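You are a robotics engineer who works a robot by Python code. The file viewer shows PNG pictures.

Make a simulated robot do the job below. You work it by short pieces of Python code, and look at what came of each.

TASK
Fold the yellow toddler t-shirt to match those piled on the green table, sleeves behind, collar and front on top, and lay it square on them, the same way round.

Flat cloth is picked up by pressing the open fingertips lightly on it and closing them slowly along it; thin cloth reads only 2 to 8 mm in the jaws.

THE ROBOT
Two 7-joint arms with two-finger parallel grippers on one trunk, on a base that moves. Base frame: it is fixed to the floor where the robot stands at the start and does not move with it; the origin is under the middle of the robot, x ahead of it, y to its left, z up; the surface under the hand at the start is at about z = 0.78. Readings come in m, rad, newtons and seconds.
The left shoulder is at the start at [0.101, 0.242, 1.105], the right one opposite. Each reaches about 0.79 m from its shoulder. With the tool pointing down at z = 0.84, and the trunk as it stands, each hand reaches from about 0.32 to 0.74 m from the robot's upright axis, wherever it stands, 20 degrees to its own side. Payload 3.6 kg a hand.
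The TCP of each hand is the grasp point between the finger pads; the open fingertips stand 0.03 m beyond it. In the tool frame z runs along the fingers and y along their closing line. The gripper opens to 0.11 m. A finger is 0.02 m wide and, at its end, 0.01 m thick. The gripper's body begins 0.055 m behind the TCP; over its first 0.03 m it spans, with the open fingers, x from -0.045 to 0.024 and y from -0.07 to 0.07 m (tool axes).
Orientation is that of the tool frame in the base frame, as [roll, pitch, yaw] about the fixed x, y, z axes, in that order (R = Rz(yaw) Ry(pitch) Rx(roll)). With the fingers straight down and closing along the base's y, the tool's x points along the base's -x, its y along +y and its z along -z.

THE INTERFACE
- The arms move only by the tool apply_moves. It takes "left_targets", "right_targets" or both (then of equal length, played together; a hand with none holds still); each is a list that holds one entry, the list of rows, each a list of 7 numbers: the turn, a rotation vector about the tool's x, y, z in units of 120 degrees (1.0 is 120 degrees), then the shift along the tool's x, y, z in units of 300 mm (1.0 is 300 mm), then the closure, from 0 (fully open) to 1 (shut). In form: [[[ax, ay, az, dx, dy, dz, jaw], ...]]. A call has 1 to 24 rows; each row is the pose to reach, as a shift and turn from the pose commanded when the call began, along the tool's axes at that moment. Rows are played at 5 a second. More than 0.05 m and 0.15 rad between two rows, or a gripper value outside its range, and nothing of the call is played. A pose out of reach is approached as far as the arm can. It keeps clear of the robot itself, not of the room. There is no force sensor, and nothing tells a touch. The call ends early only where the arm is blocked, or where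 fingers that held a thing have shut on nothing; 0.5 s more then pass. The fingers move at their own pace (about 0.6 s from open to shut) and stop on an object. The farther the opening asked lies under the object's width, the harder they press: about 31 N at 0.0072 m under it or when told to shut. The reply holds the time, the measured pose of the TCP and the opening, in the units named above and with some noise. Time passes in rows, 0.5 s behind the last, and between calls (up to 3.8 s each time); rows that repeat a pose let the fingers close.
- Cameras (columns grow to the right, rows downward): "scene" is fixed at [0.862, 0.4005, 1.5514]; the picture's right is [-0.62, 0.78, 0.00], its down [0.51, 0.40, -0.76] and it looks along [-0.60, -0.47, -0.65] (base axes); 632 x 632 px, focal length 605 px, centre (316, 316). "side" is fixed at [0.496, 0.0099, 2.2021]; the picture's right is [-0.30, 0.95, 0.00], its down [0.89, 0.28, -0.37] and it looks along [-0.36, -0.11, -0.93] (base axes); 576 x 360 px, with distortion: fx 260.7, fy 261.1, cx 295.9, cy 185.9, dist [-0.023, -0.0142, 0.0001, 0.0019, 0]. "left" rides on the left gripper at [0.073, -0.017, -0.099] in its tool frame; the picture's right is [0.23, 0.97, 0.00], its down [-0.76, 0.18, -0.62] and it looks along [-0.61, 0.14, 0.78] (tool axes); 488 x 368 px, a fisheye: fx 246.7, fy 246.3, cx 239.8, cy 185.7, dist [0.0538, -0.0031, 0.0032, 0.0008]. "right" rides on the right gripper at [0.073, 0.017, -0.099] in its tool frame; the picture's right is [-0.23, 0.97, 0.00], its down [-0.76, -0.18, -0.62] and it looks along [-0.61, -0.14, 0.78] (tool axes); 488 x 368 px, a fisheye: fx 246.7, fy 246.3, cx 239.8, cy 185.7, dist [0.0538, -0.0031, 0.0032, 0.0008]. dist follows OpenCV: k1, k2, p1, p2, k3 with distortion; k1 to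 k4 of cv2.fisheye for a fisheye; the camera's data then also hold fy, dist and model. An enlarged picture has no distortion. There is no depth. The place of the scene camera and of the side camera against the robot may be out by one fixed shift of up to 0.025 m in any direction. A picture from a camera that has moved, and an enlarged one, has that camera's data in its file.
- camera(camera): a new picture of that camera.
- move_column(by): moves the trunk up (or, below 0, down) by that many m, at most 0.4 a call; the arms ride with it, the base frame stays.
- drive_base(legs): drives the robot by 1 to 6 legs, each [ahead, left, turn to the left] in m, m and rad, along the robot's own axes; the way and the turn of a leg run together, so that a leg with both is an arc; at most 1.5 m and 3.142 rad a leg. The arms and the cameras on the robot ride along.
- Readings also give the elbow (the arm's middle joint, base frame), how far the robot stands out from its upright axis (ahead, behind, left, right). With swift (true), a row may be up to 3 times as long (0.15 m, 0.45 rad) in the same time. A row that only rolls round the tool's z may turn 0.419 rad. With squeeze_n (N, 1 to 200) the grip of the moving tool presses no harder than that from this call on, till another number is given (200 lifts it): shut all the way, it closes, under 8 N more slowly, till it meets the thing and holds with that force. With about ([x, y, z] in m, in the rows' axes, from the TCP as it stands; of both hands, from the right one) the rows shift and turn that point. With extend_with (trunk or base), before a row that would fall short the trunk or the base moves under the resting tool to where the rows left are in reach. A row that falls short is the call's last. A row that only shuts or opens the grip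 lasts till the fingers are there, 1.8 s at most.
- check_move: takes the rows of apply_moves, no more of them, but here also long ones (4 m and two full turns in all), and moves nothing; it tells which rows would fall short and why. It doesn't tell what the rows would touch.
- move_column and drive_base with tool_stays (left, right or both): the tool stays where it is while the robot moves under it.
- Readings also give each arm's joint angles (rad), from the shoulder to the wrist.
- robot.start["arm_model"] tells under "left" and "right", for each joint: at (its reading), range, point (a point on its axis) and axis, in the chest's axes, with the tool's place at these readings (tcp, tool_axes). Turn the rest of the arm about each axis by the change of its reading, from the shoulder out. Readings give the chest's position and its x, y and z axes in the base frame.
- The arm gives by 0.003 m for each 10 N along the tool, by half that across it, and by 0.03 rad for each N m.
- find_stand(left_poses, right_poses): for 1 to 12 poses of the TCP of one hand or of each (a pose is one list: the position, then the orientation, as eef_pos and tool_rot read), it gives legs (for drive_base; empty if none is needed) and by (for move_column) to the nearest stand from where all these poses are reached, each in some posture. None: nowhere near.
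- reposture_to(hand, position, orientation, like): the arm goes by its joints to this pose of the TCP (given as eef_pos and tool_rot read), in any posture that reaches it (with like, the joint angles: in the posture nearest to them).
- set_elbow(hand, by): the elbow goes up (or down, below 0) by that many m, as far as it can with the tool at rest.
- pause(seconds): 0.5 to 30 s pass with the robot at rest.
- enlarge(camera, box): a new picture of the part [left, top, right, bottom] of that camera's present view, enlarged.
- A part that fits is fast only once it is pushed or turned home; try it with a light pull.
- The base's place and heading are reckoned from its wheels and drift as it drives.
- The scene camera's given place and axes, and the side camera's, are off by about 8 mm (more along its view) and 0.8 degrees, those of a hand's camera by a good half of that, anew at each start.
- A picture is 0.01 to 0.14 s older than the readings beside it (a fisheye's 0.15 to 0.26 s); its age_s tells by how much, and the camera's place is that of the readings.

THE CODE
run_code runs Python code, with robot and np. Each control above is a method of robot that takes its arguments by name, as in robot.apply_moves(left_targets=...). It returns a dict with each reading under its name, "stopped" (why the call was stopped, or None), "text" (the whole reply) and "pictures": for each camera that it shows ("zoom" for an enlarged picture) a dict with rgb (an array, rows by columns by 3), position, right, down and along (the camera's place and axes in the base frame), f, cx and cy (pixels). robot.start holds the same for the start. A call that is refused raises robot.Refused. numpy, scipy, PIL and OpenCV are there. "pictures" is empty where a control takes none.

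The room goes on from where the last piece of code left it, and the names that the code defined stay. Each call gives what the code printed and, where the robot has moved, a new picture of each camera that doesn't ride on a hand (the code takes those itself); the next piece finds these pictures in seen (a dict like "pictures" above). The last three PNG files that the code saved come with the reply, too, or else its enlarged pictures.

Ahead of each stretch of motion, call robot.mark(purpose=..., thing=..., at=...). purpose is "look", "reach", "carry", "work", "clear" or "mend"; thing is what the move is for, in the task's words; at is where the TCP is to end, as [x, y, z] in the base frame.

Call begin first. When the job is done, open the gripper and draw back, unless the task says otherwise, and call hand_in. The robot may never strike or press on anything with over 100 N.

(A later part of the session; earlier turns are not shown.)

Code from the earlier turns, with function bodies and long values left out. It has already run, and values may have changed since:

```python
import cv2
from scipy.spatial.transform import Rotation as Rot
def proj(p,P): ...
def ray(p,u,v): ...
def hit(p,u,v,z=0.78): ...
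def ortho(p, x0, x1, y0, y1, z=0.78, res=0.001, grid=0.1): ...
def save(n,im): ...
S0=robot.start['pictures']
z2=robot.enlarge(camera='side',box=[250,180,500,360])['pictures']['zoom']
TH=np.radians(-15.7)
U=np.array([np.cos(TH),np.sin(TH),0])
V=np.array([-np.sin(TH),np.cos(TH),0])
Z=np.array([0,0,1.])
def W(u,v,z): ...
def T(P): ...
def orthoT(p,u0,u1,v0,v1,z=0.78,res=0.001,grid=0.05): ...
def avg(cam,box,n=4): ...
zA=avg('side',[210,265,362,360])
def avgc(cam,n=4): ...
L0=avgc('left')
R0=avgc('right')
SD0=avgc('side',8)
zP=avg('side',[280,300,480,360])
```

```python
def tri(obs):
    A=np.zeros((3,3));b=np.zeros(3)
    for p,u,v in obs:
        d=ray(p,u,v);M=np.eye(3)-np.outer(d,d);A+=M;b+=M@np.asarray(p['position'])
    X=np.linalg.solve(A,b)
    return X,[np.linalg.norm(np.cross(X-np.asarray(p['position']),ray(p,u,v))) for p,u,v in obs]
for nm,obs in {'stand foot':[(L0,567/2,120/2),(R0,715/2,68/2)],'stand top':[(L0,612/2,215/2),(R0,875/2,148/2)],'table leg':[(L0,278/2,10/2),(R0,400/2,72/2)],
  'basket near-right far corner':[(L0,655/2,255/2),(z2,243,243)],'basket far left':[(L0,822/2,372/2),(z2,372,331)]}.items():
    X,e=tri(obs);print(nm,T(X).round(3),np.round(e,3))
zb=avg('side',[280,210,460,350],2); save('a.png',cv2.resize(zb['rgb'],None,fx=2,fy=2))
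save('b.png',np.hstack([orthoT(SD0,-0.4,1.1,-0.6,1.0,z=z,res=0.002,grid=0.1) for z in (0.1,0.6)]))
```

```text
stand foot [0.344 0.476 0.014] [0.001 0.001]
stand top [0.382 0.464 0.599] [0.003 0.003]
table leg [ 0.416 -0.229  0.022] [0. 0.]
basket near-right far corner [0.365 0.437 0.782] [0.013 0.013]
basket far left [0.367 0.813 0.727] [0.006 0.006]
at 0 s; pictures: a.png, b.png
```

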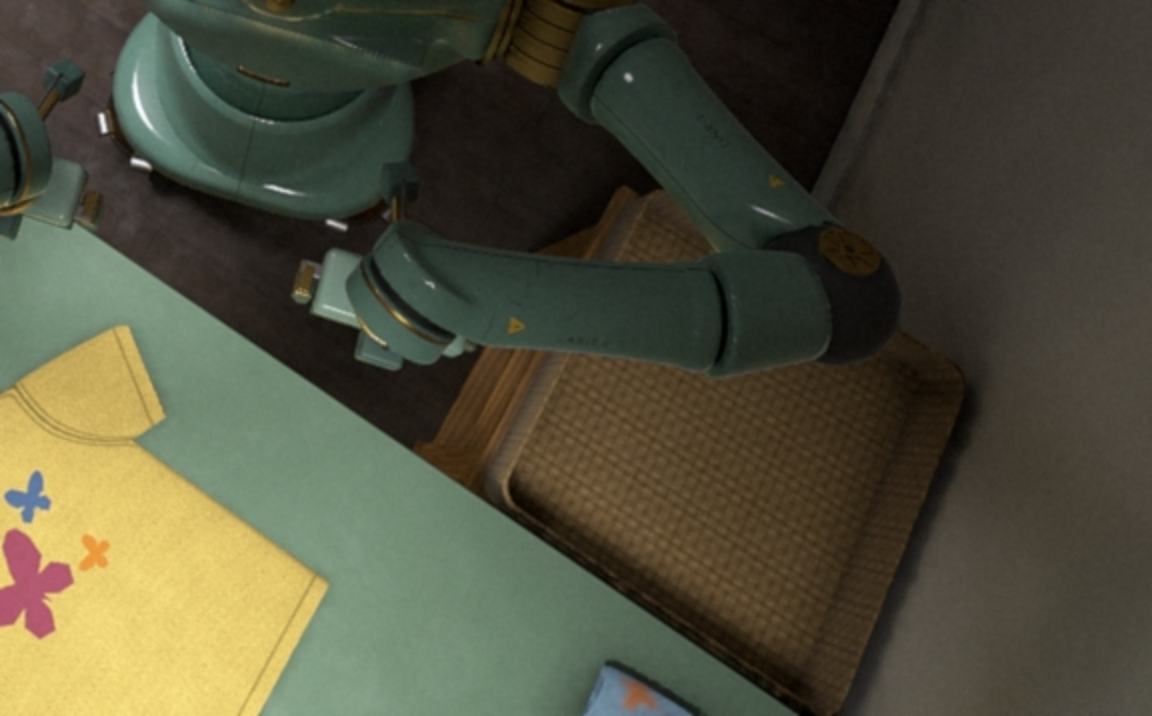

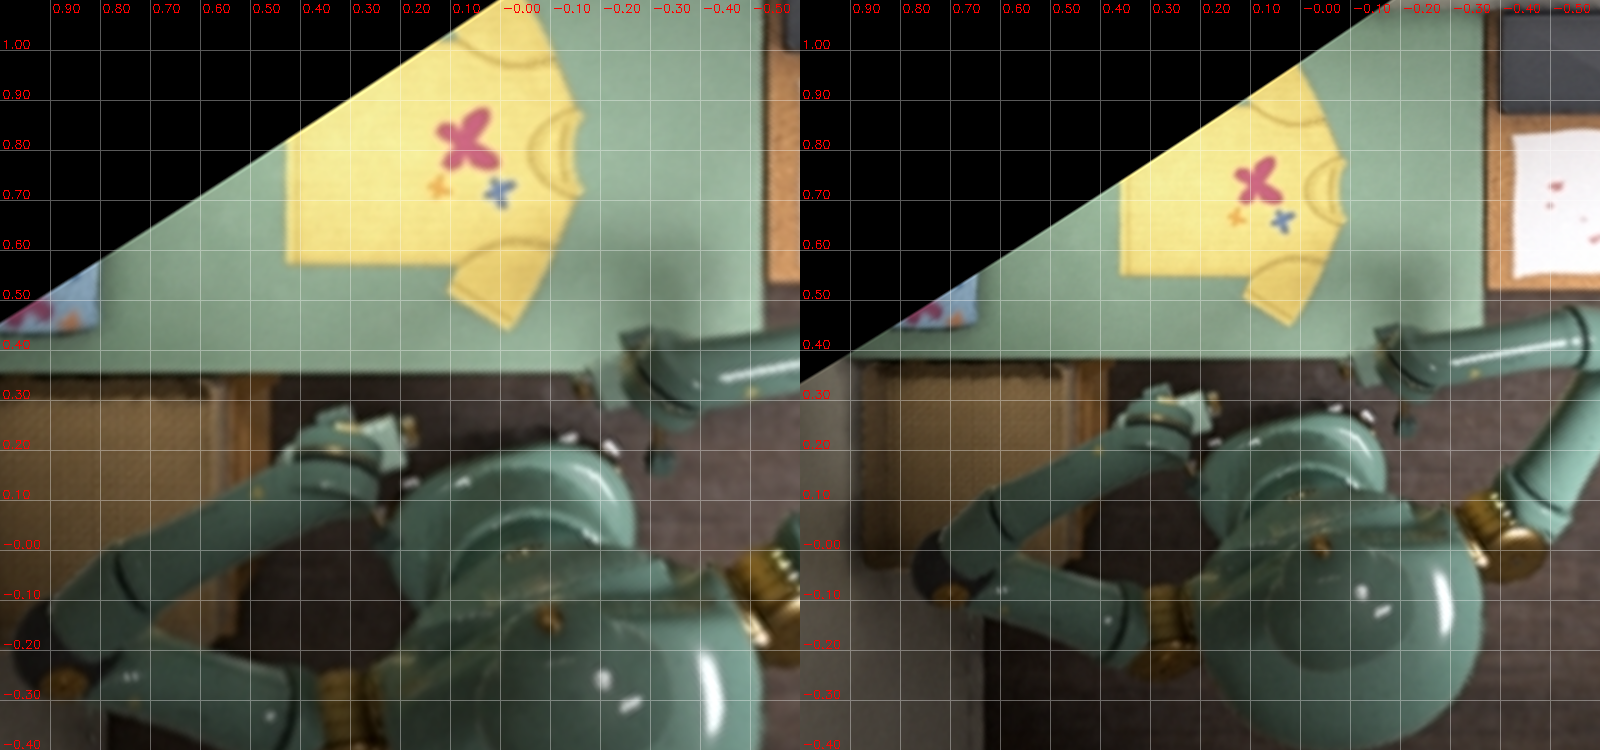

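```python
from scipy.optimize import least_squares
AM=robot.start['arm_model']
def fk(h,q):
    m=AM[h]; R=np.eye(3); t=np.zeros(3); pts=[]
    for i in range(7):
        p=np.array(m['point'][i]); a=np.array(m['axis'][i]); a/=np.linalg.norm(a)
        pts.append(R@p+t)
        Ri=Rot.from_rotvec(a*(q[i]-m['at'][i])).as_matrix()
        t=R@(p-Ri@p)+t; R=R@Ri
    return R@np.array(m['tcp'])+t, R@np.array(m['tool_axes']).T, np.array(pts)
def chest_for(u,v,hd,cp=np.array([0.0795,0,1.1096]),bow=0.2277):
    Rb=Rot.from_euler('z',TH+hd).as_matrix()
    return W(u,v,0)+Rb@cp, Rb@Rot.from_euler('y',bow).as_matrix()
def ik(h,ch,P,R,q0,w=0.003):
    cp,cR=ch; Pl=cR.T@(P-cp); Rl=cR.T@R; rg=np.array(AM[h]['range'])
    q0=np.clip(q0,rg[:,0]+0.021,rg[:,1]-0.021)
    def f(q):
        p,r,_=fk(h,q); return np.r_[p-Pl,0.2*Rot.from_matrix(r@Rl.T).as_rotvec(),w*(q-q0)]
    s=least_squares(f,q0,bounds=(rg[:,0]+0.02,rg[:,1]-0.02),max_nfev=60)
    e=f(s.x); pts=fk(h,s.x)[2]@cR.T+cp
    return s.x,np.linalg.norm(e[:6]),pts
Rdown=np.diag([-1.,1,-1])
def ori(yaw,tv=0,tu=0):
    # yaw (deg) from the default, in table axes; tv>0: fingers point toward +u ; tu>0: fingers point toward +v
    return Rot.from_rotvec(-V*np.radians(tv)).as_matrix()@Rot.from_rotvec(U*np.radians(tu)).as_matrix()@Rot.from_euler('z',TH+np.radians(yaw)).as_matrix()@Rdown
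print(T(ori(0,30,0)[:,2]),T(ori(0,0,30)[:,2]),T(ori(-90)[:,0]))
ch=chest_for(0,0,-TH)
for h in('left','right'):
    p,r,pts=fk(h,robot.start[h+'_joint angles']); print(ch[1]@p+ch[0],Rot.from_matrix(ch[1]@r).as_euler('xyz'),ch[1]@pts[3]+ch[0])
def track(h,seq,q=None):
    q=np.array(robot.start[h+'_joint angles']) if q is None else q
    prev=None
    for nm,st,P,o in seq:
        cur=np.r_[st,P,o]
        if prev is None: prev=cur
        worst=0
        for s in np.linspace(0,1,7)[1:]:
            c=prev+(cur-prev)*s
            q,e,pts=ik(h,chest_for(c[0],c[1],np.radians(c[2])),W(*c[3:6]),ori(*c[6:9]),q); worst=max(worst,e)
        prev=cur
        print(h,nm,'err %.3f/%.3f'%(e,worst),q.round(2),'elbow',T(pts[3]).round(2),'wrist',T(pts[5]).round(2))
    return q
A=(0.13,0.12,0)
track('left',[('s',(0,0,15.7),T(robot.start['left_eef_pos']),(15.7,0,0)),('g1',A,(0.60,0.335,0.81),(-90,0,0)),('t1',A,(0.74,0.335,0.96),(-90,0,0)),('l1',A,(0.54,0.335,0.81),(-90,40,0)),
 ('g2',A,(0.71,0.335,0.81),(-90,0,0)),('t2',A,(0.55,0.335,0.96),(-90,0,0)),('l2',A,(0.71,0.335,0.81),(-90,-30,0)),
 ('g3',(0.13,0.12,-25),(0.69,0.15,0.81),(-180,0,0)),('p3',(0.13,0.12,55),(0.64,0.735,1.05),(-90,0,0)),('l3',(0.13,0.12,55),(0.445,0.735,0.84),(-90,40,0))])
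for y1,y3 in((-90,-360),(90,0)):
  track('right',[('s',(0,0,15.7),T(robot.start['right_eef_pos']),(15.7,0,0)),('g1',A,(0.60,0.0,0.81),(y1,0,0)),('t1',A,(0.74,0.0,0.96),(y1,0,0)),('l1',A,(0.54,0.0,0.81),(y1,40,0)),
 ('g2',A,(0.71,0.0,0.81),(y1,0,0)),('t2',A,(0.55,0.0,0.96),(y1,0,0)),('l2',A,(0.71,0.0,0.81),(y1,-30,0)),
 ('g3',(0.13,0.12,-25),(0.565,0.15,0.81),(y3,0,0)),('p3',(0.13,0.12,55),(0.64,0.615,1.05),(y3+90,0,0)),('l3',(0.13,0.12,55),(0.445,0.615,0.84),(y3+90,40,0))])
```

```text
[ 5.00000000e-01 -7.77581669e-18 -8.66025404e-01] [-4.45319570e-18  5.00000000e-01 -8.66025404e-01] [-1.24502912e-16  1.00000000e+00  0.00000000e+00]
[0.38656181 0.14527876 1.10398854] [-3.13501778e+00 -1.62969114e-03 -3.13261982e+00] [0.29994943 0.42107783 1.2645912 ]
[ 0.37338559 -0.16549747  1.06992469] [ 3.13889123 -0.00396287  3.13336368] [ 0.31487765 -0.44437268  1.20673225]
left s err 0.000/0.000 [ 2.48  0.7  -1.69  2.06  2.82 -1.97  1.99] elbow [0.18 0.49 1.26] wrist [0.34 0.25 1.29]
left g1 err 0.000/0.000 [ 1.44  0.85 -1.47  1.94  1.86 -1.81  0.09] elbow [0.44 0.58 1.03] wrist [0.6  0.33 1.  ]
left t1 err 0.000/0.000 [ 1.79  0.56 -1.41  1.29  2.26 -2.13 -0.11] elbow [0.51 0.5  1.11] wrist [0.74 0.33 1.15]
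left l1 err 0.004/0.004 [ 1.12  1.04 -1.56  2.49  0.75 -1.75  0.51] elbow [0.37 0.62 0.99] wrist [0.42 0.33 0.95]
left g2 err 0.000/0.000 [ 1.48  0.61 -1.4   1.42  1.89 -1.83 -0.21] elbow [0.49 0.52 1.02] wrist [0.71 0.33 1.  ]
left t2 err 0.000/0.000 [ 1.86  0.95 -1.49  2.2   2.37 -2.04  0.37] elbow [0.43 0.6  1.12] wrist [0.55 0.33 1.15]
left l2 err 0.000/0.000 [ 1.57  0.23 -1.54  0.58  2.53 -2.37 -0.32] elbow [0.53 0.4  1.04] wrist [0.8  0.33 0.97]
left g3 err 0.000/0.000 [ 1.22  0.88 -1.16  1.84  1.87 -1.98 -1.19] elbow [0.59 0.42 1.  ] wrist [0.69 0.15 1.  ]
left p3 err 0.125/0.125 [ 1.96 -0.32 -1.34  0.19  1.86 -1.59 -1.54] elbow [0.25 0.5  1.16] wrist [0.5  0.65 1.21]
left l3 err 0.053/0.088 [ 1.58 -0.05 -1.09  0.05  2.09 -1.37 -2.3 ] elbow [0.2  0.57 1.05] wrist [0.36 0.8  0.98]
right s err 0.000/0.000 [ 2.22  0.79 -1.48  2.19 -1.82  2.11 -2.42] elbow [ 0.42 -0.34  1.21] wrist [ 0.41 -0.06  1.26]
right g1 err 0.000/0.000 [ 1.51  0.58 -1.56  1.86 -2.41  1.81 -0.85] elbow [ 0.49 -0.27  1.03] wrist [ 0.6 -0.   1. ]
right t1 err 0.000/0.000 [ 1.87  0.34 -1.55  1.2  -2.19  2.01 -1.38] elbow [ 0.53 -0.2   1.13] wrist [ 0.74 -0.    1.15]
right l1 err 0.019/0.019 [ 2.22  0.01 -2.55  2.37 -2.84  1.4   0.7 ] elbow [ 0.52 -0.11  1.21] wrist [0.43 0.02 0.97]
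right g2 err 0.000/0.000 [ 2.    0.25 -2.29  1.33 -1.49  1.17 -0.99] elbow [ 0.53 -0.18  1.15] wrist [ 0.71 -0.    1.  ]
right t2 err 0.000/0.000 [ 2.49  0.48 -2.2   2.11 -1.48  1.27 -0.6 ] elbow [ 0.46 -0.25  1.28] wrist [ 0.55 -0.    1.15]
right l2 err 0.001/0.001 [ 1.69 -0.11 -2.42  0.3  -1.37  2.16 -2.01] elbow [ 0.53 -0.07  1.05] wrist [ 0.8  -0.    0.98]
right g3 err 0.081/0.081 [ 1.25 -0.38 -1.23  1.06 -2.84  2.18  2.98] elbow [ 0.4  -0.12  0.97] wrist [0.6  0.09 1.  ]
right p3 err 0.015/0.058 [ 1.98 -0.09 -1.17  0.19 -2.71  2.22  2.02] elbow [0.51 0.34 1.17] wrist [0.63 0.6  1.24]
right l3 err 0.004/0.004 [ 1.65 -0.32 -1.83  0.83 -2.84  2.13  2.98] elbow [0.44 0.37 1.06] wrist [0.32 0.62 0.99]
right s err 0.000/0.000 [ 2.22  0.79 -1.48  2.19 -1.82  2.11 -2.42] elbow [ 0.42 -0.34  1.21] wrist [ 0.41 -0.06  1.26]
right g1 err 0.046/0.046 [ 2.26  0.2  -2.55  2.06 -1.98  0.71 -2.98] elbow [ 0.52 -0.17  1.22] wrist [0.55 0.   0.99]
right t1 err 0.124/0.124 [ 2.52  0.22 -2.55  1.9  -1.89  0.63 -2.98] elbow [ 0.48 -0.17  1.29] wrist [ 0.61 -0.    1.09]
right l1 err 0.019/0.089 [ 2.22  0.01 -2.55  2.37 -2.84  1.4  -2.44] elbow [ 0.52 -0.11  1.21] wrist [0.43 0.02 0.97]
right g2 err 0.086/0.086 [ 2.18  0.21 -2.55  1.79 -2.05  0.65 -2.98] elbow [ 0.52 -0.17  1.2 ] wrist [ 0.61 -0.01  0.98]
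right t2 err 0.066/0.081 [ 2.81  0.17 -2.55  2.38 -1.62  0.56 -2.98] elbow [ 0.41 -0.16  1.35] wrist [ 0.48 -0.    1.12]
right l2 err 0.174/0.174 [ 2.17  0.22 -2.55  1.82 -1.82  0.58 -2.98] elbow [ 0.52 -0.18  1.2 ] wrist [ 0.6  -0.01  0.97]
right g3 err 0.015/0.140 [ 1.45 -0.38 -1.58  1.21 -2.51  1.84 -2.57] elbow [ 0.41 -0.12  1.01] wrist [0.55 0.13 1.  ]
right p3 err 0.102/0.102 [ 2.36  0.28 -2.2   1.3  -1.57  1.27 -2.98] elbow [0.59 0.25 1.25] wrist [0.57 0.53 1.2 ]
right l3 err 0.005/0.077 [ 1.88 -0.38 -2.26  0.92 -2.18  1.78 -2.98] elbow [0.43 0.37 1.11] wrist [0.32 0.61 0.99]
at 0 s; pictures: none, as the robot has not moved
```

```python
X,e=tri([(zb,263/2,76/2),(S0['scene'],382,324)]);print('badge',X.round(3),e)
def ori2(yaw,roll=0,lean=0):
    # yaw in table axes; then roll about the ridge (tool x), lean about closing axis (tool y)
    return Rot.from_euler('z',TH+np.radians(yaw)).as_matrix()@Rdown@Rot.from_euler('x',np.radians(roll)).as_matrix()@Rot.from_euler('y',np.radians(lean)).as_matrix()
print('roll+ at yaw-90',T(ori2(-90,30,0)[:,2]),'lean+',T(ori2(-90,0,30)[:,2]))
def track(h,seq,q=None):
    q=np.array(robot.start[h+'_joint angles']) if q is None else q
    prev=None; qn=np.array(robot.start[h+'_joint angles'])
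    for nm,st,P,o in seq:
        cur=np.r_[st,P,o]
        if prev is None: prev=cur
        worst=0
        for s in np.linspace(0,1,9)[1:]:
            c=prev+(cur-prev)*s
            q0=q.copy(); q0[2]+=0.3*(-1.5-q0[2])
            q,e,pts=ik(h,chest_for(c[0],c[1],np.radians(c[2])),W(*c[3:6]),ori2(*c[6:9]),q0); worst=max(worst,e)
        prev=cur
        print(h,nm,'err %.3f/%.3f'%(e,worst),q.round(2),'elbow',T(pts[3]).round(2),'wrist',T(pts[5]).round(2))
    return q
sg=np.sign(T(ori2(-90,30,0)[:,2])[0]); 
A=(0.13,0.14,0);B=(0.13,0.14,-15);C=(0.15,0.14,38)
for h,v,u3,v3,ln in(('left',0.335,0.69,0.735,8),('right',0.0,0.565,0.615,32)):
  track(h,[('s',(0,0,15.7),T(robot.start[h+'_eef_pos']),(15.7,0,0)),('g1',A,(0.60,v,0.81),(-90,0,0)),('t1',A,(0.75,v,0.96),(-90,0,0)),('l1',A,(0.55,v,0.81),(-90,sg*30,0)),
 ('g2',A,(0.72,v,0.81),(-90,0,0)),('t2',A,(0.55,v,0.96),(-90,0,0)),('l2',A,(0.715,v,0.81),(-90,-sg*25,0)),
 ('g3',B,(u3,0.15,0.81),(-180,0,ln)),('t3',B,(u3,0.15,1.05),(-180,0,ln)),('p3',C,(0.61,v3,1.04),(-90,sg*55,ln)),('l3',C,(0.445,v3,0.84),(-90,sg*60,ln))])
```

```text
badge [ 0.16  -0.015  0.839] [np.float64(0.007786981994977089), np.float64(0.007786981994977105)]
roll+ at yaw-90 [-5.00000000e-01 -7.34198860e-17 -8.66025404e-01] lean+ [-7.49856892e-17  5.00000000e-01 -8.66025404e-01]
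left s err 0.000/0.000 [ 2.39  0.7  -1.59  2.06  2.84 -2.06  2.08] elbow [0.19 0.49 1.25] wrist [0.34 0.25 1.29]
left g1 err 0.000/0.000 [ 1.33  0.78 -1.33  1.93  1.86 -1.95  0.17] elbow [0.45 0.58 1.  ] wrist [0.6  0.33 1.  ]
left t1 err 0.000/0.000 [ 1.79  0.49 -1.4   1.22  2.24 -2.14 -0.11] elbow [0.52 0.5  1.11] wrist [0.75 0.33 1.15]
left l1 err 0.000/0.000 [ 1.29  0.95 -1.59  2.43  1.08 -1.79  0.52] elbow [0.41 0.62 1.01] wrist [0.46 0.33 0.97]
left g2 err 0.000/0.000 [ 1.51  0.55 -1.44  1.35  1.9  -1.8  -0.21] elbow [0.5  0.52 1.03] wrist [0.72 0.33 1.  ]
left t2 err 0.000/0.000 [ 1.9   0.89 -1.53  2.19  2.35 -2.    0.4 ] elbow [0.45 0.6  1.13] wrist [0.55 0.33 1.15]
left l2 err 0.000/0.000 [ 1.56  0.26 -1.51  0.72  2.42 -2.24 -0.3 ] elbow [0.53 0.44 1.04] wrist [0.8  0.33 0.98]
left g3 err 0.000/0.000 [ 1.38  0.58 -1.35  1.71  1.7  -1.91 -1.18] elbow [0.57 0.42 1.  ] wrist [0.66 0.15 1.  ]
left t3 err 0.000/0.000 [ 2.03  0.58 -1.46  1.68  2.42 -2.19 -1.01] elbow [0.59 0.42 1.17] wrist [0.66 0.15 1.24]
left p3 err 0.000/0.000 [ 1.72  0.69 -1.31  1.41  1.5  -0.97 -1.14] elbow [0.17 0.69 1.09] wrist [0.46 0.71 1.15]
left l3 err 0.000/0.000 [ 1.19  1.17 -1.36  1.82  0.75 -0.33 -0.92] elbow [0.01 0.69 1.02] wrist [0.28 0.71 0.93]
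right s err 0.000/0.000 [ 2.23  0.79 -1.49  2.19 -1.81  2.1  -2.42] elbow [ 0.42 -0.34  1.21] wrist [ 0.41 -0.06  1.26]
right g1 err 0.000/0.000 [ 1.5   0.64 -1.55  1.89 -2.41  1.81 -0.88] elbow [ 0.48 -0.26  1.03] wrist [ 0.6 -0.   1. ]
right t1 err 0.000/0.000 [ 1.86  0.37 -1.53  1.17 -2.22  2.03 -1.44] elbow [ 0.53 -0.19  1.13] wrist [ 0.75 -0.    1.15]
right l1 err 0.001/0.001 [ 2.11  0.37 -2.46  2.37 -2.84  1.33  0.36] elbow [ 0.52 -0.2   1.18] wrist [0.46 0.   0.98]
right g2 err 0.000/0.000 [ 1.75  0.4  -1.84  1.3  -1.98  1.52 -1.11] elbow [ 0.53 -0.2   1.08] wrist [ 0.72 -0.    1.  ]
right t2 err 0.000/0.000 [ 1.92  0.7  -1.56  2.14 -2.08  1.95 -0.77] elbow [ 0.48 -0.28  1.14] wrist [ 0.55 -0.    1.15]
right l2 err 0.000/0.000 [ 1.64  0.12 -1.75  0.63 -2.02  2.11 -1.8 ] elbow [ 0.54 -0.11  1.05] wrist [ 0.8  -0.    0.98]
right g3 err 0.000/0.000 [ 1.66 -0.14 -1.9   1.77 -2.84  1.68  1.31] elbow [ 0.47 -0.13  1.05] wrist [0.46 0.15 0.97]
right t3 err 0.000/0.000 [ 2.07 -0.1  -1.44  1.81 -2.51  2.02  0.95] elbow [ 0.46 -0.14  1.19] wrist [0.46 0.15 1.21]
right p3 err 0.000/0.000 [ 2.08 -0.12 -1.86  1.29 -2.74  1.51 -0.  ] elbow [0.57 0.24 1.18] wrist [0.48 0.51 1.13]
right l3 err 0.054/0.054 [ 1.85 -0.38 -2.11  1.36 -2.84  1.51  0.37] elbow [0.51 0.29 1.1 ] wrist [0.36 0.49 0.96]
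at 0 s; pictures: none, as the robot has not moved
```

```python
def marg(h,q):
    rg=np.array(AM[h]['range']); return np.minimum(q-rg[:,0],rg[:,1]-q)
def ikm(h,ch,P,R,q0):
    cp,cR=ch; Pl=cR.T@(P-cp); Rl=cR.T@R; rg=np.array(AM[h]['range'])
    def f(q):
        p,r,_=fk(h,q); return np.r_[p-Pl,0.2*Rot.from_matrix(r@Rl.T).as_rotvec(),0.01*np.maximum(0,0.45-marg(h,q)),0.001*(q[2]+1.5)]
    s=least_squares(f,np.clip(q0,rg[:,0]+0.01,rg[:,1]-0.01),bounds=(rg[:,0],rg[:,1]),max_nfev=40)
    return s.x,np.linalg.norm(f(s.x)[:6]),fk(h,s.x)[2]@cR.T+cp
import time;t0=time.time()
qL=np.array([1.7,.6,-1.3,1.4,1.5,-1,-1.1]);qR=np.array([2.0,0,-1.8,1.3,-2.6,1.5,0.]);qR2=np.array([2.0,0,-1.5,1.3,-0.5,-1.5,2.])
for hd in(40,50,60):
  for roll in(30,45,60):
    ch=chest_for(0.165,0.15,np.radians(hd)); out=[]
    for h,v,ln,q0 in(('left',0.735,10,qL),('right',0.615,35,qR),('right',0.615,35,qR2)):
        for u,z in((0.61,1.04),(0.445,0.84)):
            q,e,pts=ikm(h,ch,W(u,v,z),ori2(-90,sg*roll,ln),q0); m=marg(h,q)
            out.append('%.3f j%d %.2f'%(e,m.argmin()+1,m.min()))
    print(hd,roll,' | '.join(out))
print(time.time()-t0)
```

```text
40 30 0.000 j2 0.86 | 0.000 j4 0.70 | 0.000 j5 0.45 | 0.000 j2 0.04 | 0.048 j2 0.00 | 0.058 j2 0.00
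40 45 0.000 j2 1.02 | 0.000 j4 0.64 | 0.000 j2 0.36 | 0.008 j5 0.00 | 0.027 j2 0.00 | 0.051 j2 0.00
40 60 0.000 j4 0.99 | 0.000 j4 0.63 | 0.000 j2 0.24 | 0.044 j2 0.00 | 0.008 j2 0.00 | 0.047 j2 0.00
50 30 0.000 j2 0.48 | 0.000 j4 0.90 | 0.000 j5 0.45 | 0.000 j2 0.21 | 0.035 j2 0.00 | 0.046 j2 0.00
50 45 0.000 j2 0.68 | 0.000 j4 0.81 | 0.000 j5 0.42 | 0.000 j2 0.07 | 0.008 j2 0.00 | 0.038 j2 0.00
50 60 0.000 j2 0.81 | 0.000 j4 0.79 | 0.000 j5 0.27 | 0.010 j2 0.00 | 0.000 j2 0.01 | 0.034 j2 0.00
60 30 0.017 j2 0.06 | 0.000 j2 0.80 | 0.000 j5 0.44 | 0.000 j5 0.20 | 0.019 j2 0.00 | 0.035 j2 0.00
60 45 0.000 j2 0.28 | 0.000 j2 0.91 | 0.000 j5 0.33 | 0.000 j5 0.13 | 0.000 j2 0.00 | 0.026 j2 0.00
60 60 0.000 j2 0.46 | 0.000 j2 0.98 | 0.000 j5 0.18 | 0.000 j5 0.07 | 0.000 j2 0.11 | 0.022 j2 0.00
1.4722418785095215
at 0 s; pictures: none, as the robot has not moved
```

```python
def show(r):
    for k in['stopped','time','left_grip_width','right_grip_width','robot x, y, heading','chest position','stands out']:
        if k in r: print(k,r[k],end='; ')
    print()
    for h in('left','right'):
        print(h,'T',T(r[h+'_eef_pos']).round(4),'q',np.round(r[h+'_joint angles'],2),'elbow',T(r[h+'_elbow']).round(2))
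tgt=W(0.145,0.14,0)[:2]; th=TH
d=Rot.from_euler('z',-th/2).as_matrix()[:2,:2]@tgt
robot.mark(purpose='reach',thing='yellow t-shirt',at=W(0.60,0.335,0.81).tolist())
r=robot.drive_base(legs=[[float(d[0]),float(d[1]),float(th)]]); show(r); print(r['text'])
print(T([*r['robot x, y, heading'][:2],0]))
L1=avgc('left');R1=avgc('right')
save('a.png',np.hstack([orthoT(p,0.35,1.0,-0.2,0.9,res=0.0013) for p in (L1,R1)]))
save('b.png',np.hstack([L1['rgb'],R1['rgb']]))
```

```text
stopped None; time 3.0; left_grip_width 0.11; right_grip_width 0.11; robot x, y, heading [0.1742, 0.0985, -0.275]; chest position [0.2542, 0.0749, 1.1096]; stands out [0.44, 0.28, 0.48, 0.51]; 
left T [0.5313 0.2873 1.1031] q [ 2.48  0.7  -1.69  2.07  2.83 -1.96  2.  ] elbow [0.44 0.56 1.26]
right T [ 0.5189 -0.0236  1.0689] q [ 2.22  0.8  -1.48  2.2  -1.81  2.11 -2.4 ] elbow [ 0.46 -0.3   1.21]
time: 3.0
left_eef_pos: [0.5892, 0.1328, 1.1031]
left_tool_rot: [-3.136, -0.002, 2.878]
left_grip_width: 0.11
left_joint angles: [2.48, 0.7, -1.691, 2.068, 2.826, -1.965, 2.0]
left_elbow: [0.579, 0.4221, 1.2649]
right_eef_pos: [0.4932, -0.1631, 1.0689]
right_tool_rot: [3.14, -0.007, 2.864]
right_grip_width: 0.11
right_joint angles: [2.224, 0.796, -1.475, 2.199, -1.81, 2.112, -2.405]
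right_elbow: [0.3619, -0.4161, 1.2061]
trunk travel left (down, up): [-0.223, 0.54]
robot x, y, heading: [0.1742, 0.0985, -0.275]
stands out: [0.44, 0.28, 0.48, 0.51]
chest position: [0.2542, 0.0749, 1.1096]
chest axes: [[0.9388, -0.2599, -0.226], [0.2668, 0.9637, -0.0001], [0.2178, -0.0602, 0.9741]]
[0.14104676 0.14196373 0.        ]
at 3 s; pictures: scene, side, a.png, b.png
```

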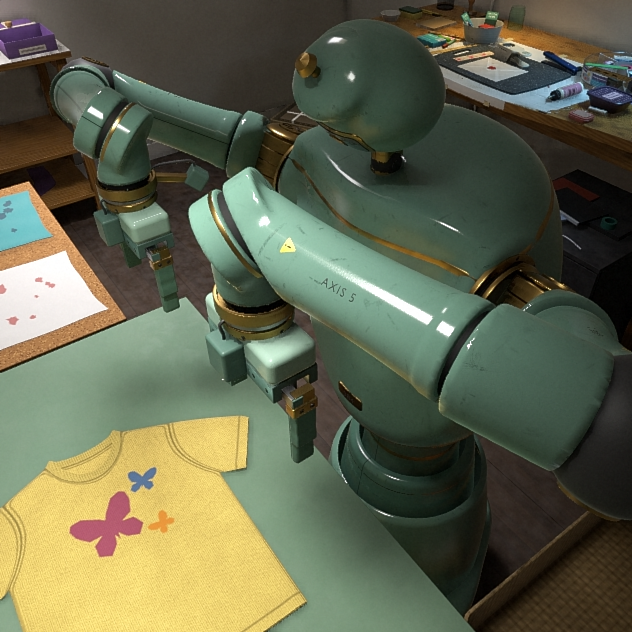

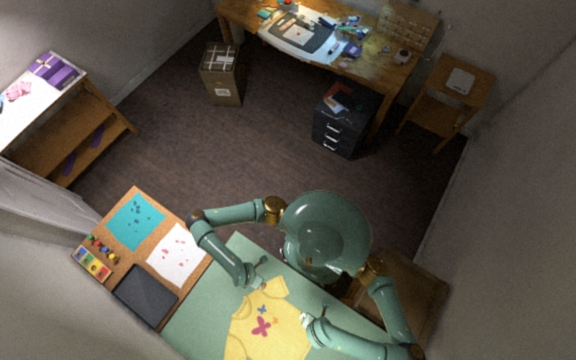

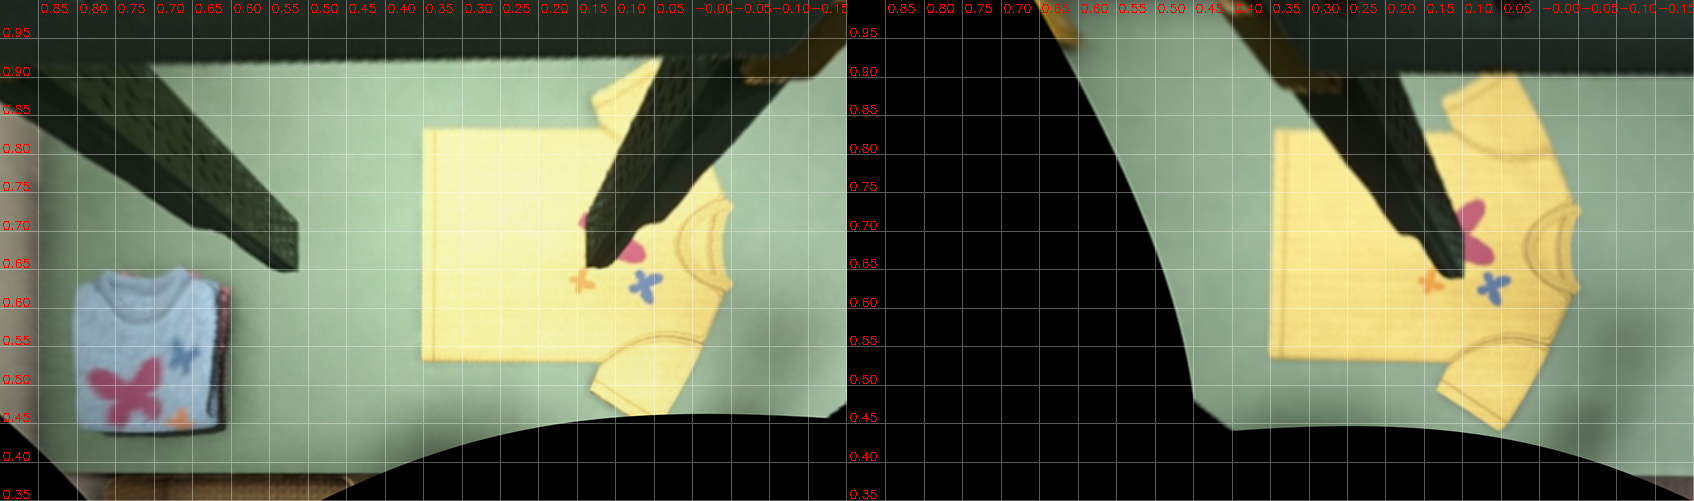

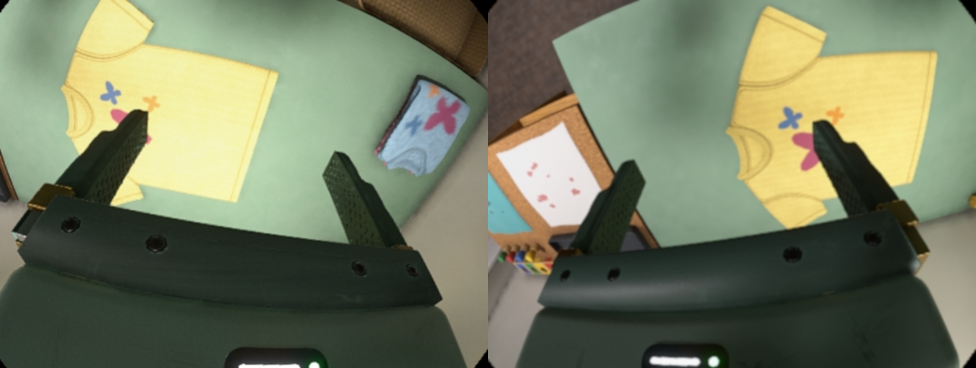

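```python
zl=avg('left',[360,60,488,190],4)
save('a.png',np.hstack([cv2.resize(zl['rgb'],(750,750)),orthoT(zl,0.40,0.70,0.52,0.82,z=0.815,res=0.0004)]))
save('b.png',orthoT(L1,0.40,0.95,-0.1,0.40,z=0.783,res=0.0006))
save('c.png',orthoT(R1,0.40,0.95,-0.1,0.40,z=0.783,res=0.0006))
```

```text
at 3 s; pictures: a.png, b.png, c.png
```

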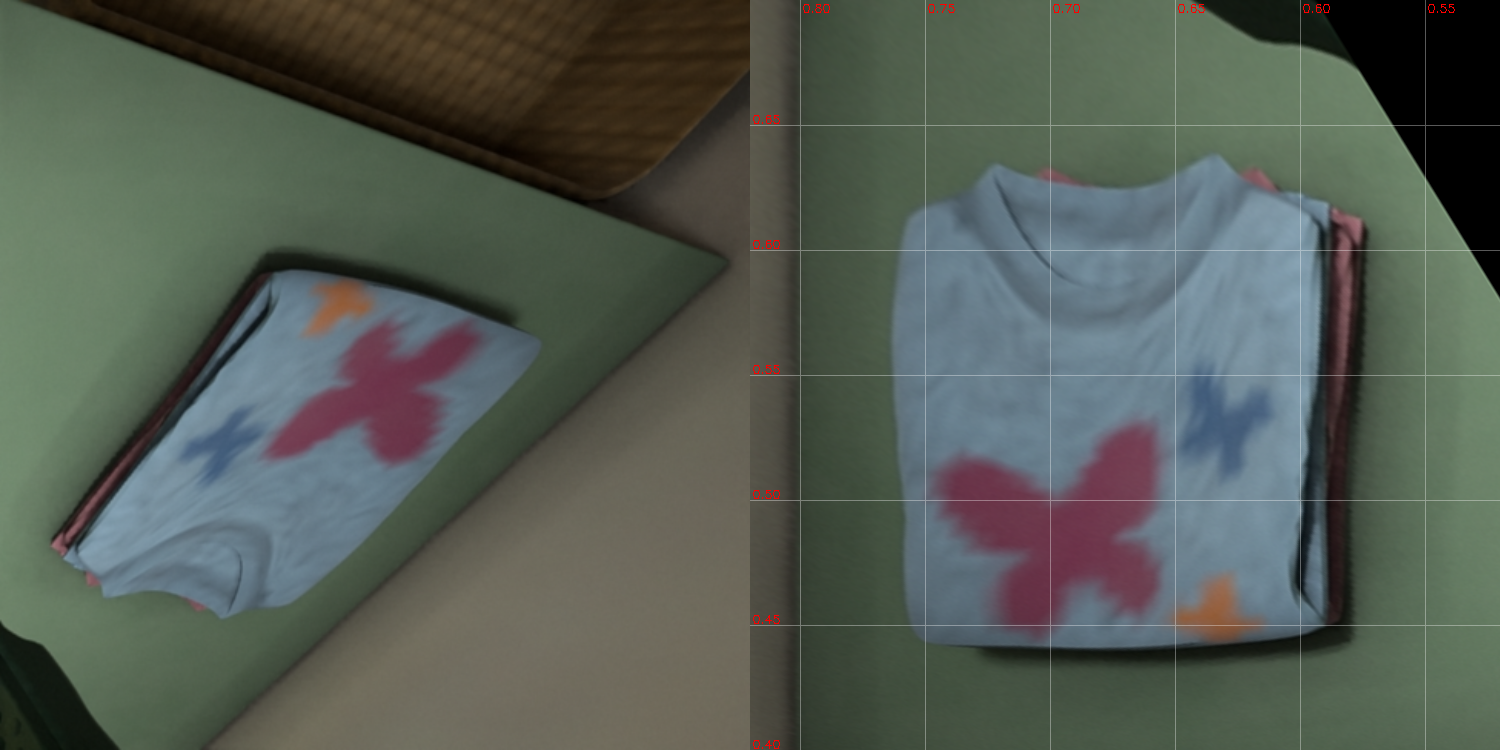

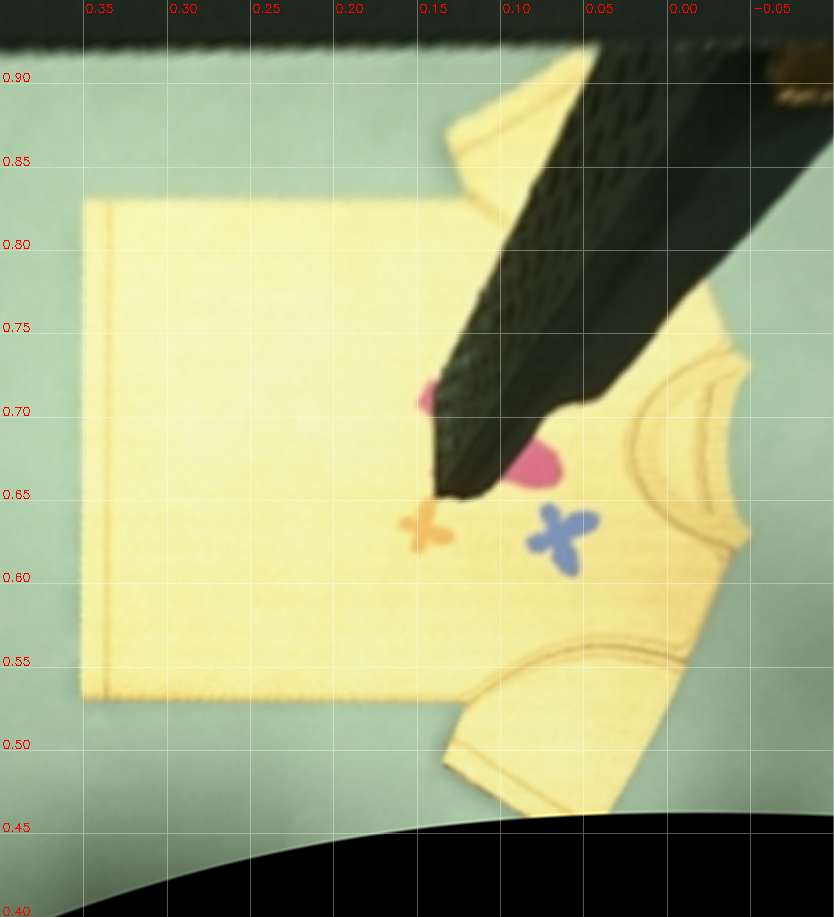

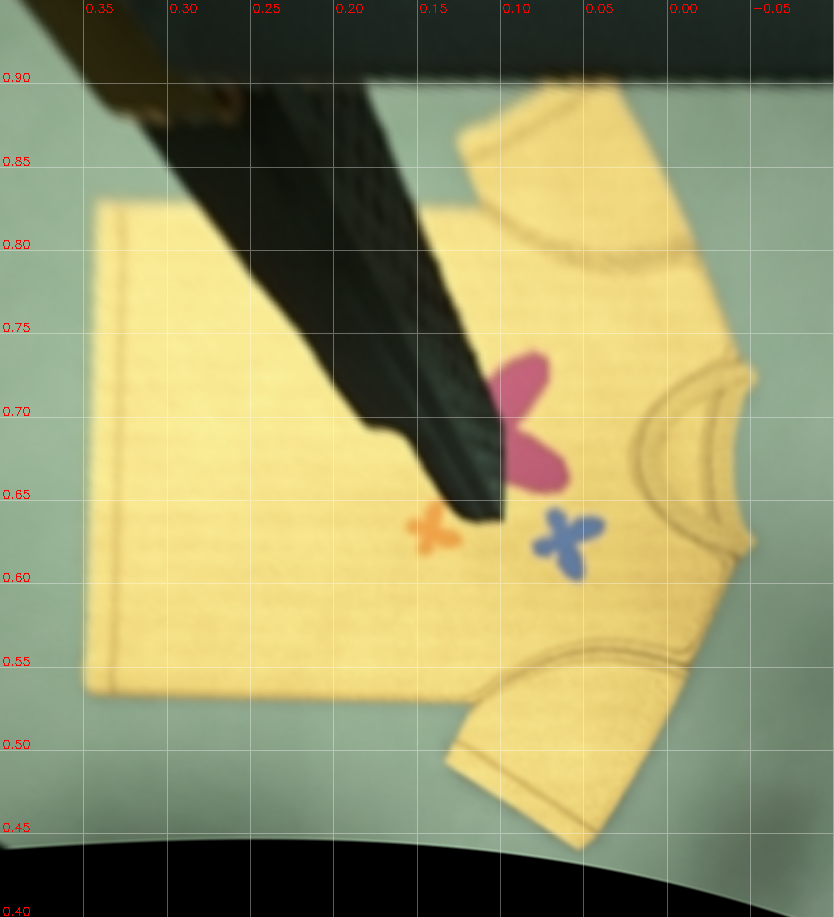

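```python
from scipy.spatial.transform import Slerp
from scipy.interpolate import PchipInterpolator
CMD={}
def sync(r,hs=('left','right')):
    for h in hs:
        CMD[h]=[np.array(r[h+'_eef_pos']),Rot.from_euler('xyz',r[h+'_tool_rot']).as_matrix(),CMD[h][2] if h in CMD else 0.0]
def jaw(w): return float(np.clip(1-w/0.11,0,1))
def pose(s): # s=(u,v,z,yaw,roll,lean,width); roll>0: fingers point to tool -y
    return W(*s[:3]),ori2(*s[3:6]),jaw(s[6])
def rows(h,poses):
    P0,R0,_=CMD[h]
    return [[*(Rot.from_matrix(R0.T@R).as_rotvec()/np.radians(120)).tolist(),*(R0.T@(P-P0)/0.3).tolist(),j] for P,R,j in poses]
def path(keys,ts):
    # keys at row numbers ts (ts[0]=0 is the present pose)
    f=PchipInterpolator(ts,np.array(keys,float),axis=0); return [f(i) for i in range(1,ts[-1]+1)]
def steps(h,poses):
    ps=[CMD[h]]+poses
    return max(np.linalg.norm(a[0]-b[0]) for a,b in zip(ps,ps[1:])),max(Rot.from_matrix(a[1].T@b[1]).magnitude() for a,b in zip(ps,ps[1:]))
ST={}
def go(L=None,R=None,check=False,**kw):
    a={};PS={}
    for h,S in(('left',L),('right',R)):
        if S is None: continue
        PS[h]=[pose(s) for s in S]; a[h+'_targets']=[rows(h,PS[h])]
        print(h,'max step %.3f m %.3f rad'%steps(h,PS[h]),end='; ')
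    if check:
        r=robot.check_move(**a); print(r['text']); return r
    r=robot.apply_moves(**a,**kw)
    for h,S in(('left',L),('right',R)):
        if S is not None: CMD[h]=list(PS[h][-1]); ST[h]=np.array(S[-1],float)
    print(); show(r)
    for h in PS:
        Rm=Rot.from_euler('xyz',r[h+'_tool_rot']).as_matrix()
        print(h,'meas-cmd mm',(1000*T(np.array(r[h+'_eef_pos'])-CMD[h][0])).round(1),'rot',Rot.from_matrix(CMD[h][1].T@Rm).as_rotvec().round(3))
    return r
sync(r)
for h in('left','right'): ST[h]=np.r_[T(r[h+'_eef_pos']),0,0,0,0.11]
uf=0.595
PL=path([ST['left'],(uf,0.333,0.85,-90,0,0,0.055)],[0,13]); PR=path([ST['right'],(uf,0.0,0.85,-90,0,0,0.055)],[0,13])
go(PL,PR,check=True)
# the whole first fold, as a test only
def fold1(v): return [(uf,v,0.85,-90,0,0,0.055),(uf,v,0.81,-90,0,0,0.055),(0.755,v,0.965,-90,0,0,0),(0.65,v,0.88,-90,-20,0,0),(0.575,v,0.815,-90,-30,0,0),(0.55,v,0.86,-90,-25,0,0.03),(0.745,v,0.85,-90,0,0,0.05),(0.745,v,0.81,-90,0,0,0.05),(0.57,v,0.965,-90,0,0,0),(0.735,v,0.815,-90,20,0,0)]
go(fold1(0.333),fold1(0.0),check=True)
```

```text
left max step 0.020 m 0.131 rad; right max step 0.018 m 0.121 rad; every row is in reach
left max step 0.265 m 1.581 rad; right max step 0.234 m 1.567 rad; every row is in reach
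at 3 s; pictures: scene, side
```

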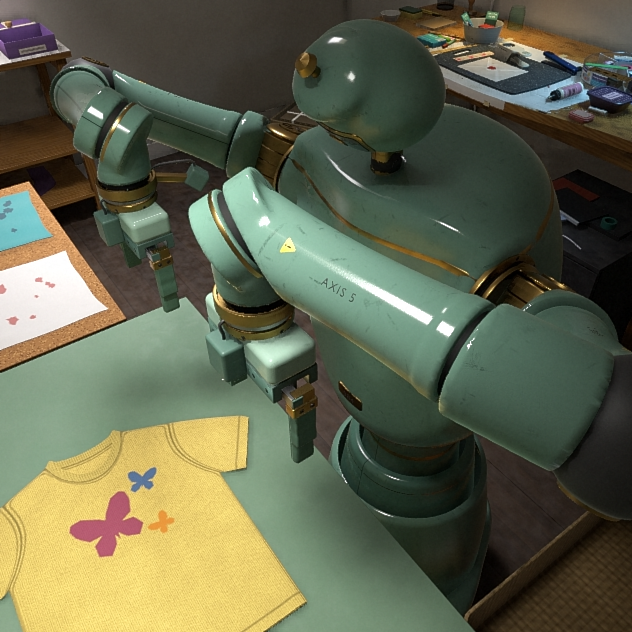

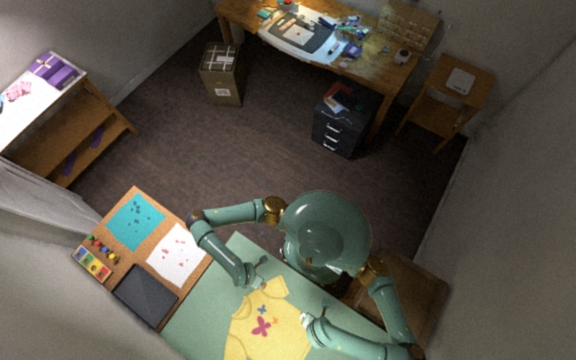

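```python
robot.mark(purpose='reach',thing='yellow t-shirt, near side at hem and shoulder',at=W(uf,0.333,0.81).tolist())
PL=path([ST['left'],(uf,0.333,0.835,-90,0,0,0.055)],[0,13]); PR=path([ST['right'],(uf,0.0,0.835,-90,0,0,0.055)],[0,13])
r=go(PL,PR)
L2=avgc('left',2);R2=avgc('right',2)
save('a.png',cv2.resize(np.hstack([L2['rgb'],R2['rgb']]),None,fx=1.6,fy=1.6,interpolation=cv2.INTER_CUBIC))
save('b.png',np.hstack([orthoT(L2,0.48,0.72,0.2,0.44,z=0.783,res=0.0004),orthoT(R2,0.48,0.72,-0.1,0.14,z=0.783,res=0.0004)]))
```

```text
left max step 0.021 m 0.131 rad; right max step 0.019 m 0.121 rad; 
stopped None; time 6.8; left_grip_width 0.055; right_grip_width 0.055; robot x, y, heading [0.1742, 0.0985, -0.275]; chest position [0.2541, 0.0749, 1.1091]; stands out [0.51, 0.28, 0.52, 0.47]; 
left T [0.5946 0.333  0.8358] q [ 1.46  0.82 -1.43  2.04  1.94 -1.92  0.25] elbow [0.46 0.59 1.03]
right T [ 5.945e-01 -2.000e-04  8.360e-01] q [ 1.59  0.68 -1.59  2.01 -2.36  1.82 -0.8 ] elbow [ 0.5  -0.27  1.05]
left meas-cmd mm [-0.4  0.   0.8] rot [-0.002 -0.002 -0.002]
right meas-cmd mm [-0.5 -0.2  1. ] rot [-0.006  0.    -0.002]
at 7 s; pictures: scene, side, a.png, b.png
```

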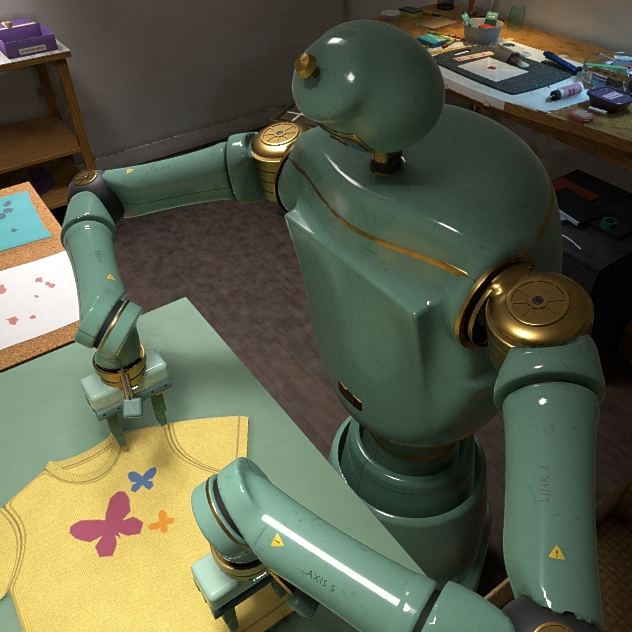

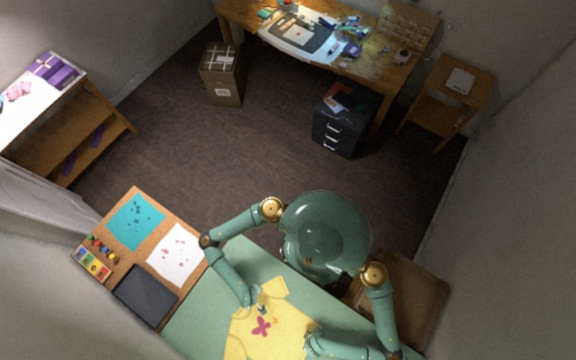

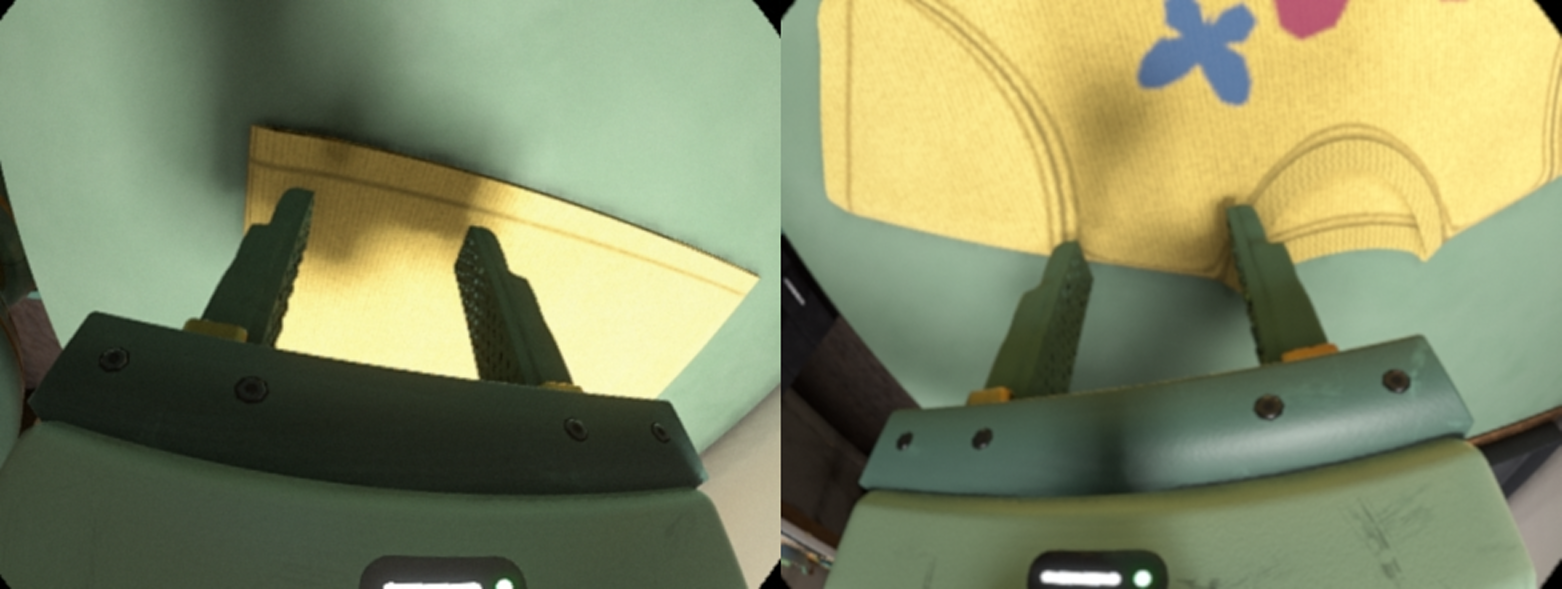

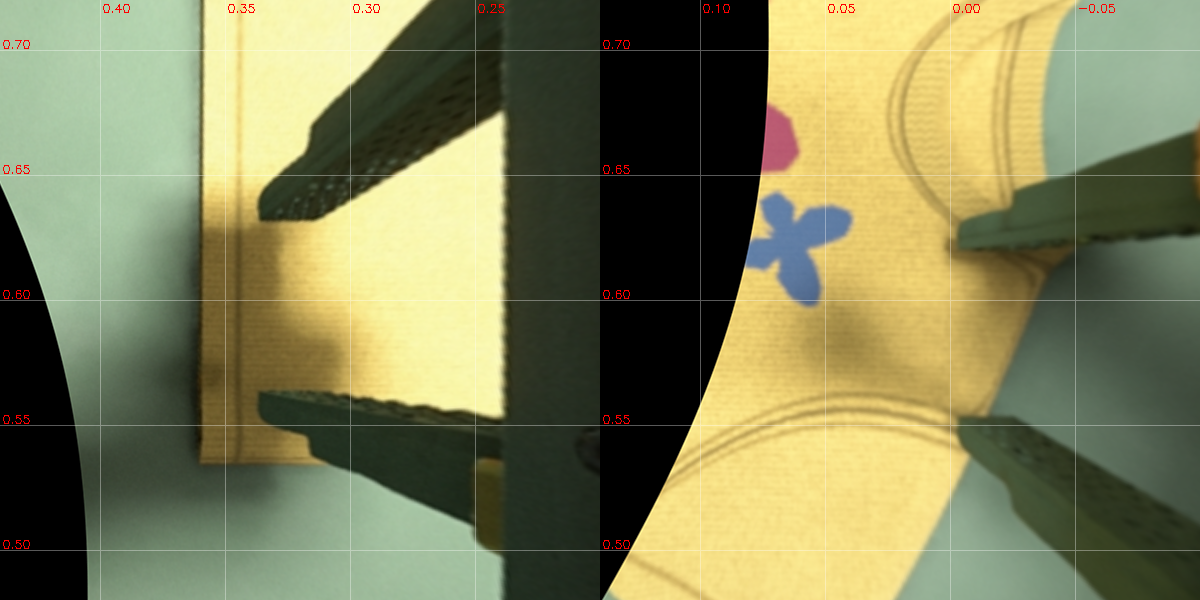

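```python
robot.mark(purpose='reach',thing='yellow t-shirt, near side at hem and shoulder',at=W(0.60,0.339,0.81).tolist())
PL=path([ST['left'],(0.600,0.339,0.817,-90,0,0,0.055),(0.600,0.339,0.810,-90,0,0,0.055)],[0,2,4]); PR=path([ST['right'],(0.593,0.0,0.817,-90,0,0,0.055),(0.593,0.0,0.810,-90,0,0,0.055)],[0,2,4])
r=go(PL,PR)
def hands(n='a.png'):
    global Lc,Rc
    Lc=avgc('left',2);Rc=avgc('right',2)
    save(n,cv2.resize(np.hstack([Lc['rgb'],Rc['rgb']]),None,fx=1.6,fy=1.6,interpolation=cv2.INTER_CUBIC))
hands()
save('b.png',robot.enlarge(camera='scene',box=[70,380,200,510])['pictures']['zoom']['rgb'])
```

```text
left max step 0.012 m 0.000 rad; right max step 0.011 m 0.000 rad; 
stopped None; time 7.9; left_grip_width 0.055; right_grip_width 0.055; robot x, y, heading [0.1742, 0.0985, -0.275]; chest position [0.254, 0.0749, 1.1092]; stands out [0.51, 0.28, 0.52, 0.47]; 
left T [0.5997 0.3393 0.8111] q [ 1.4   0.82 -1.42  2.    1.86 -1.87  0.19] elbow [0.46 0.59 1.02]
right T [5.928e-01 4.000e-04 8.121e-01] q [ 1.54  0.67 -1.61  1.99 -2.39  1.78 -0.78] elbow [ 0.5  -0.27  1.04]
left meas-cmd mm [-0.3  0.3  1.1] rot [-0.002 -0.002 -0.002]
right meas-cmd mm [-0.2  0.4  2.1] rot [-0.006  0.    -0.002]
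at 8 s; pictures: scene, side, a.png, b.png
```

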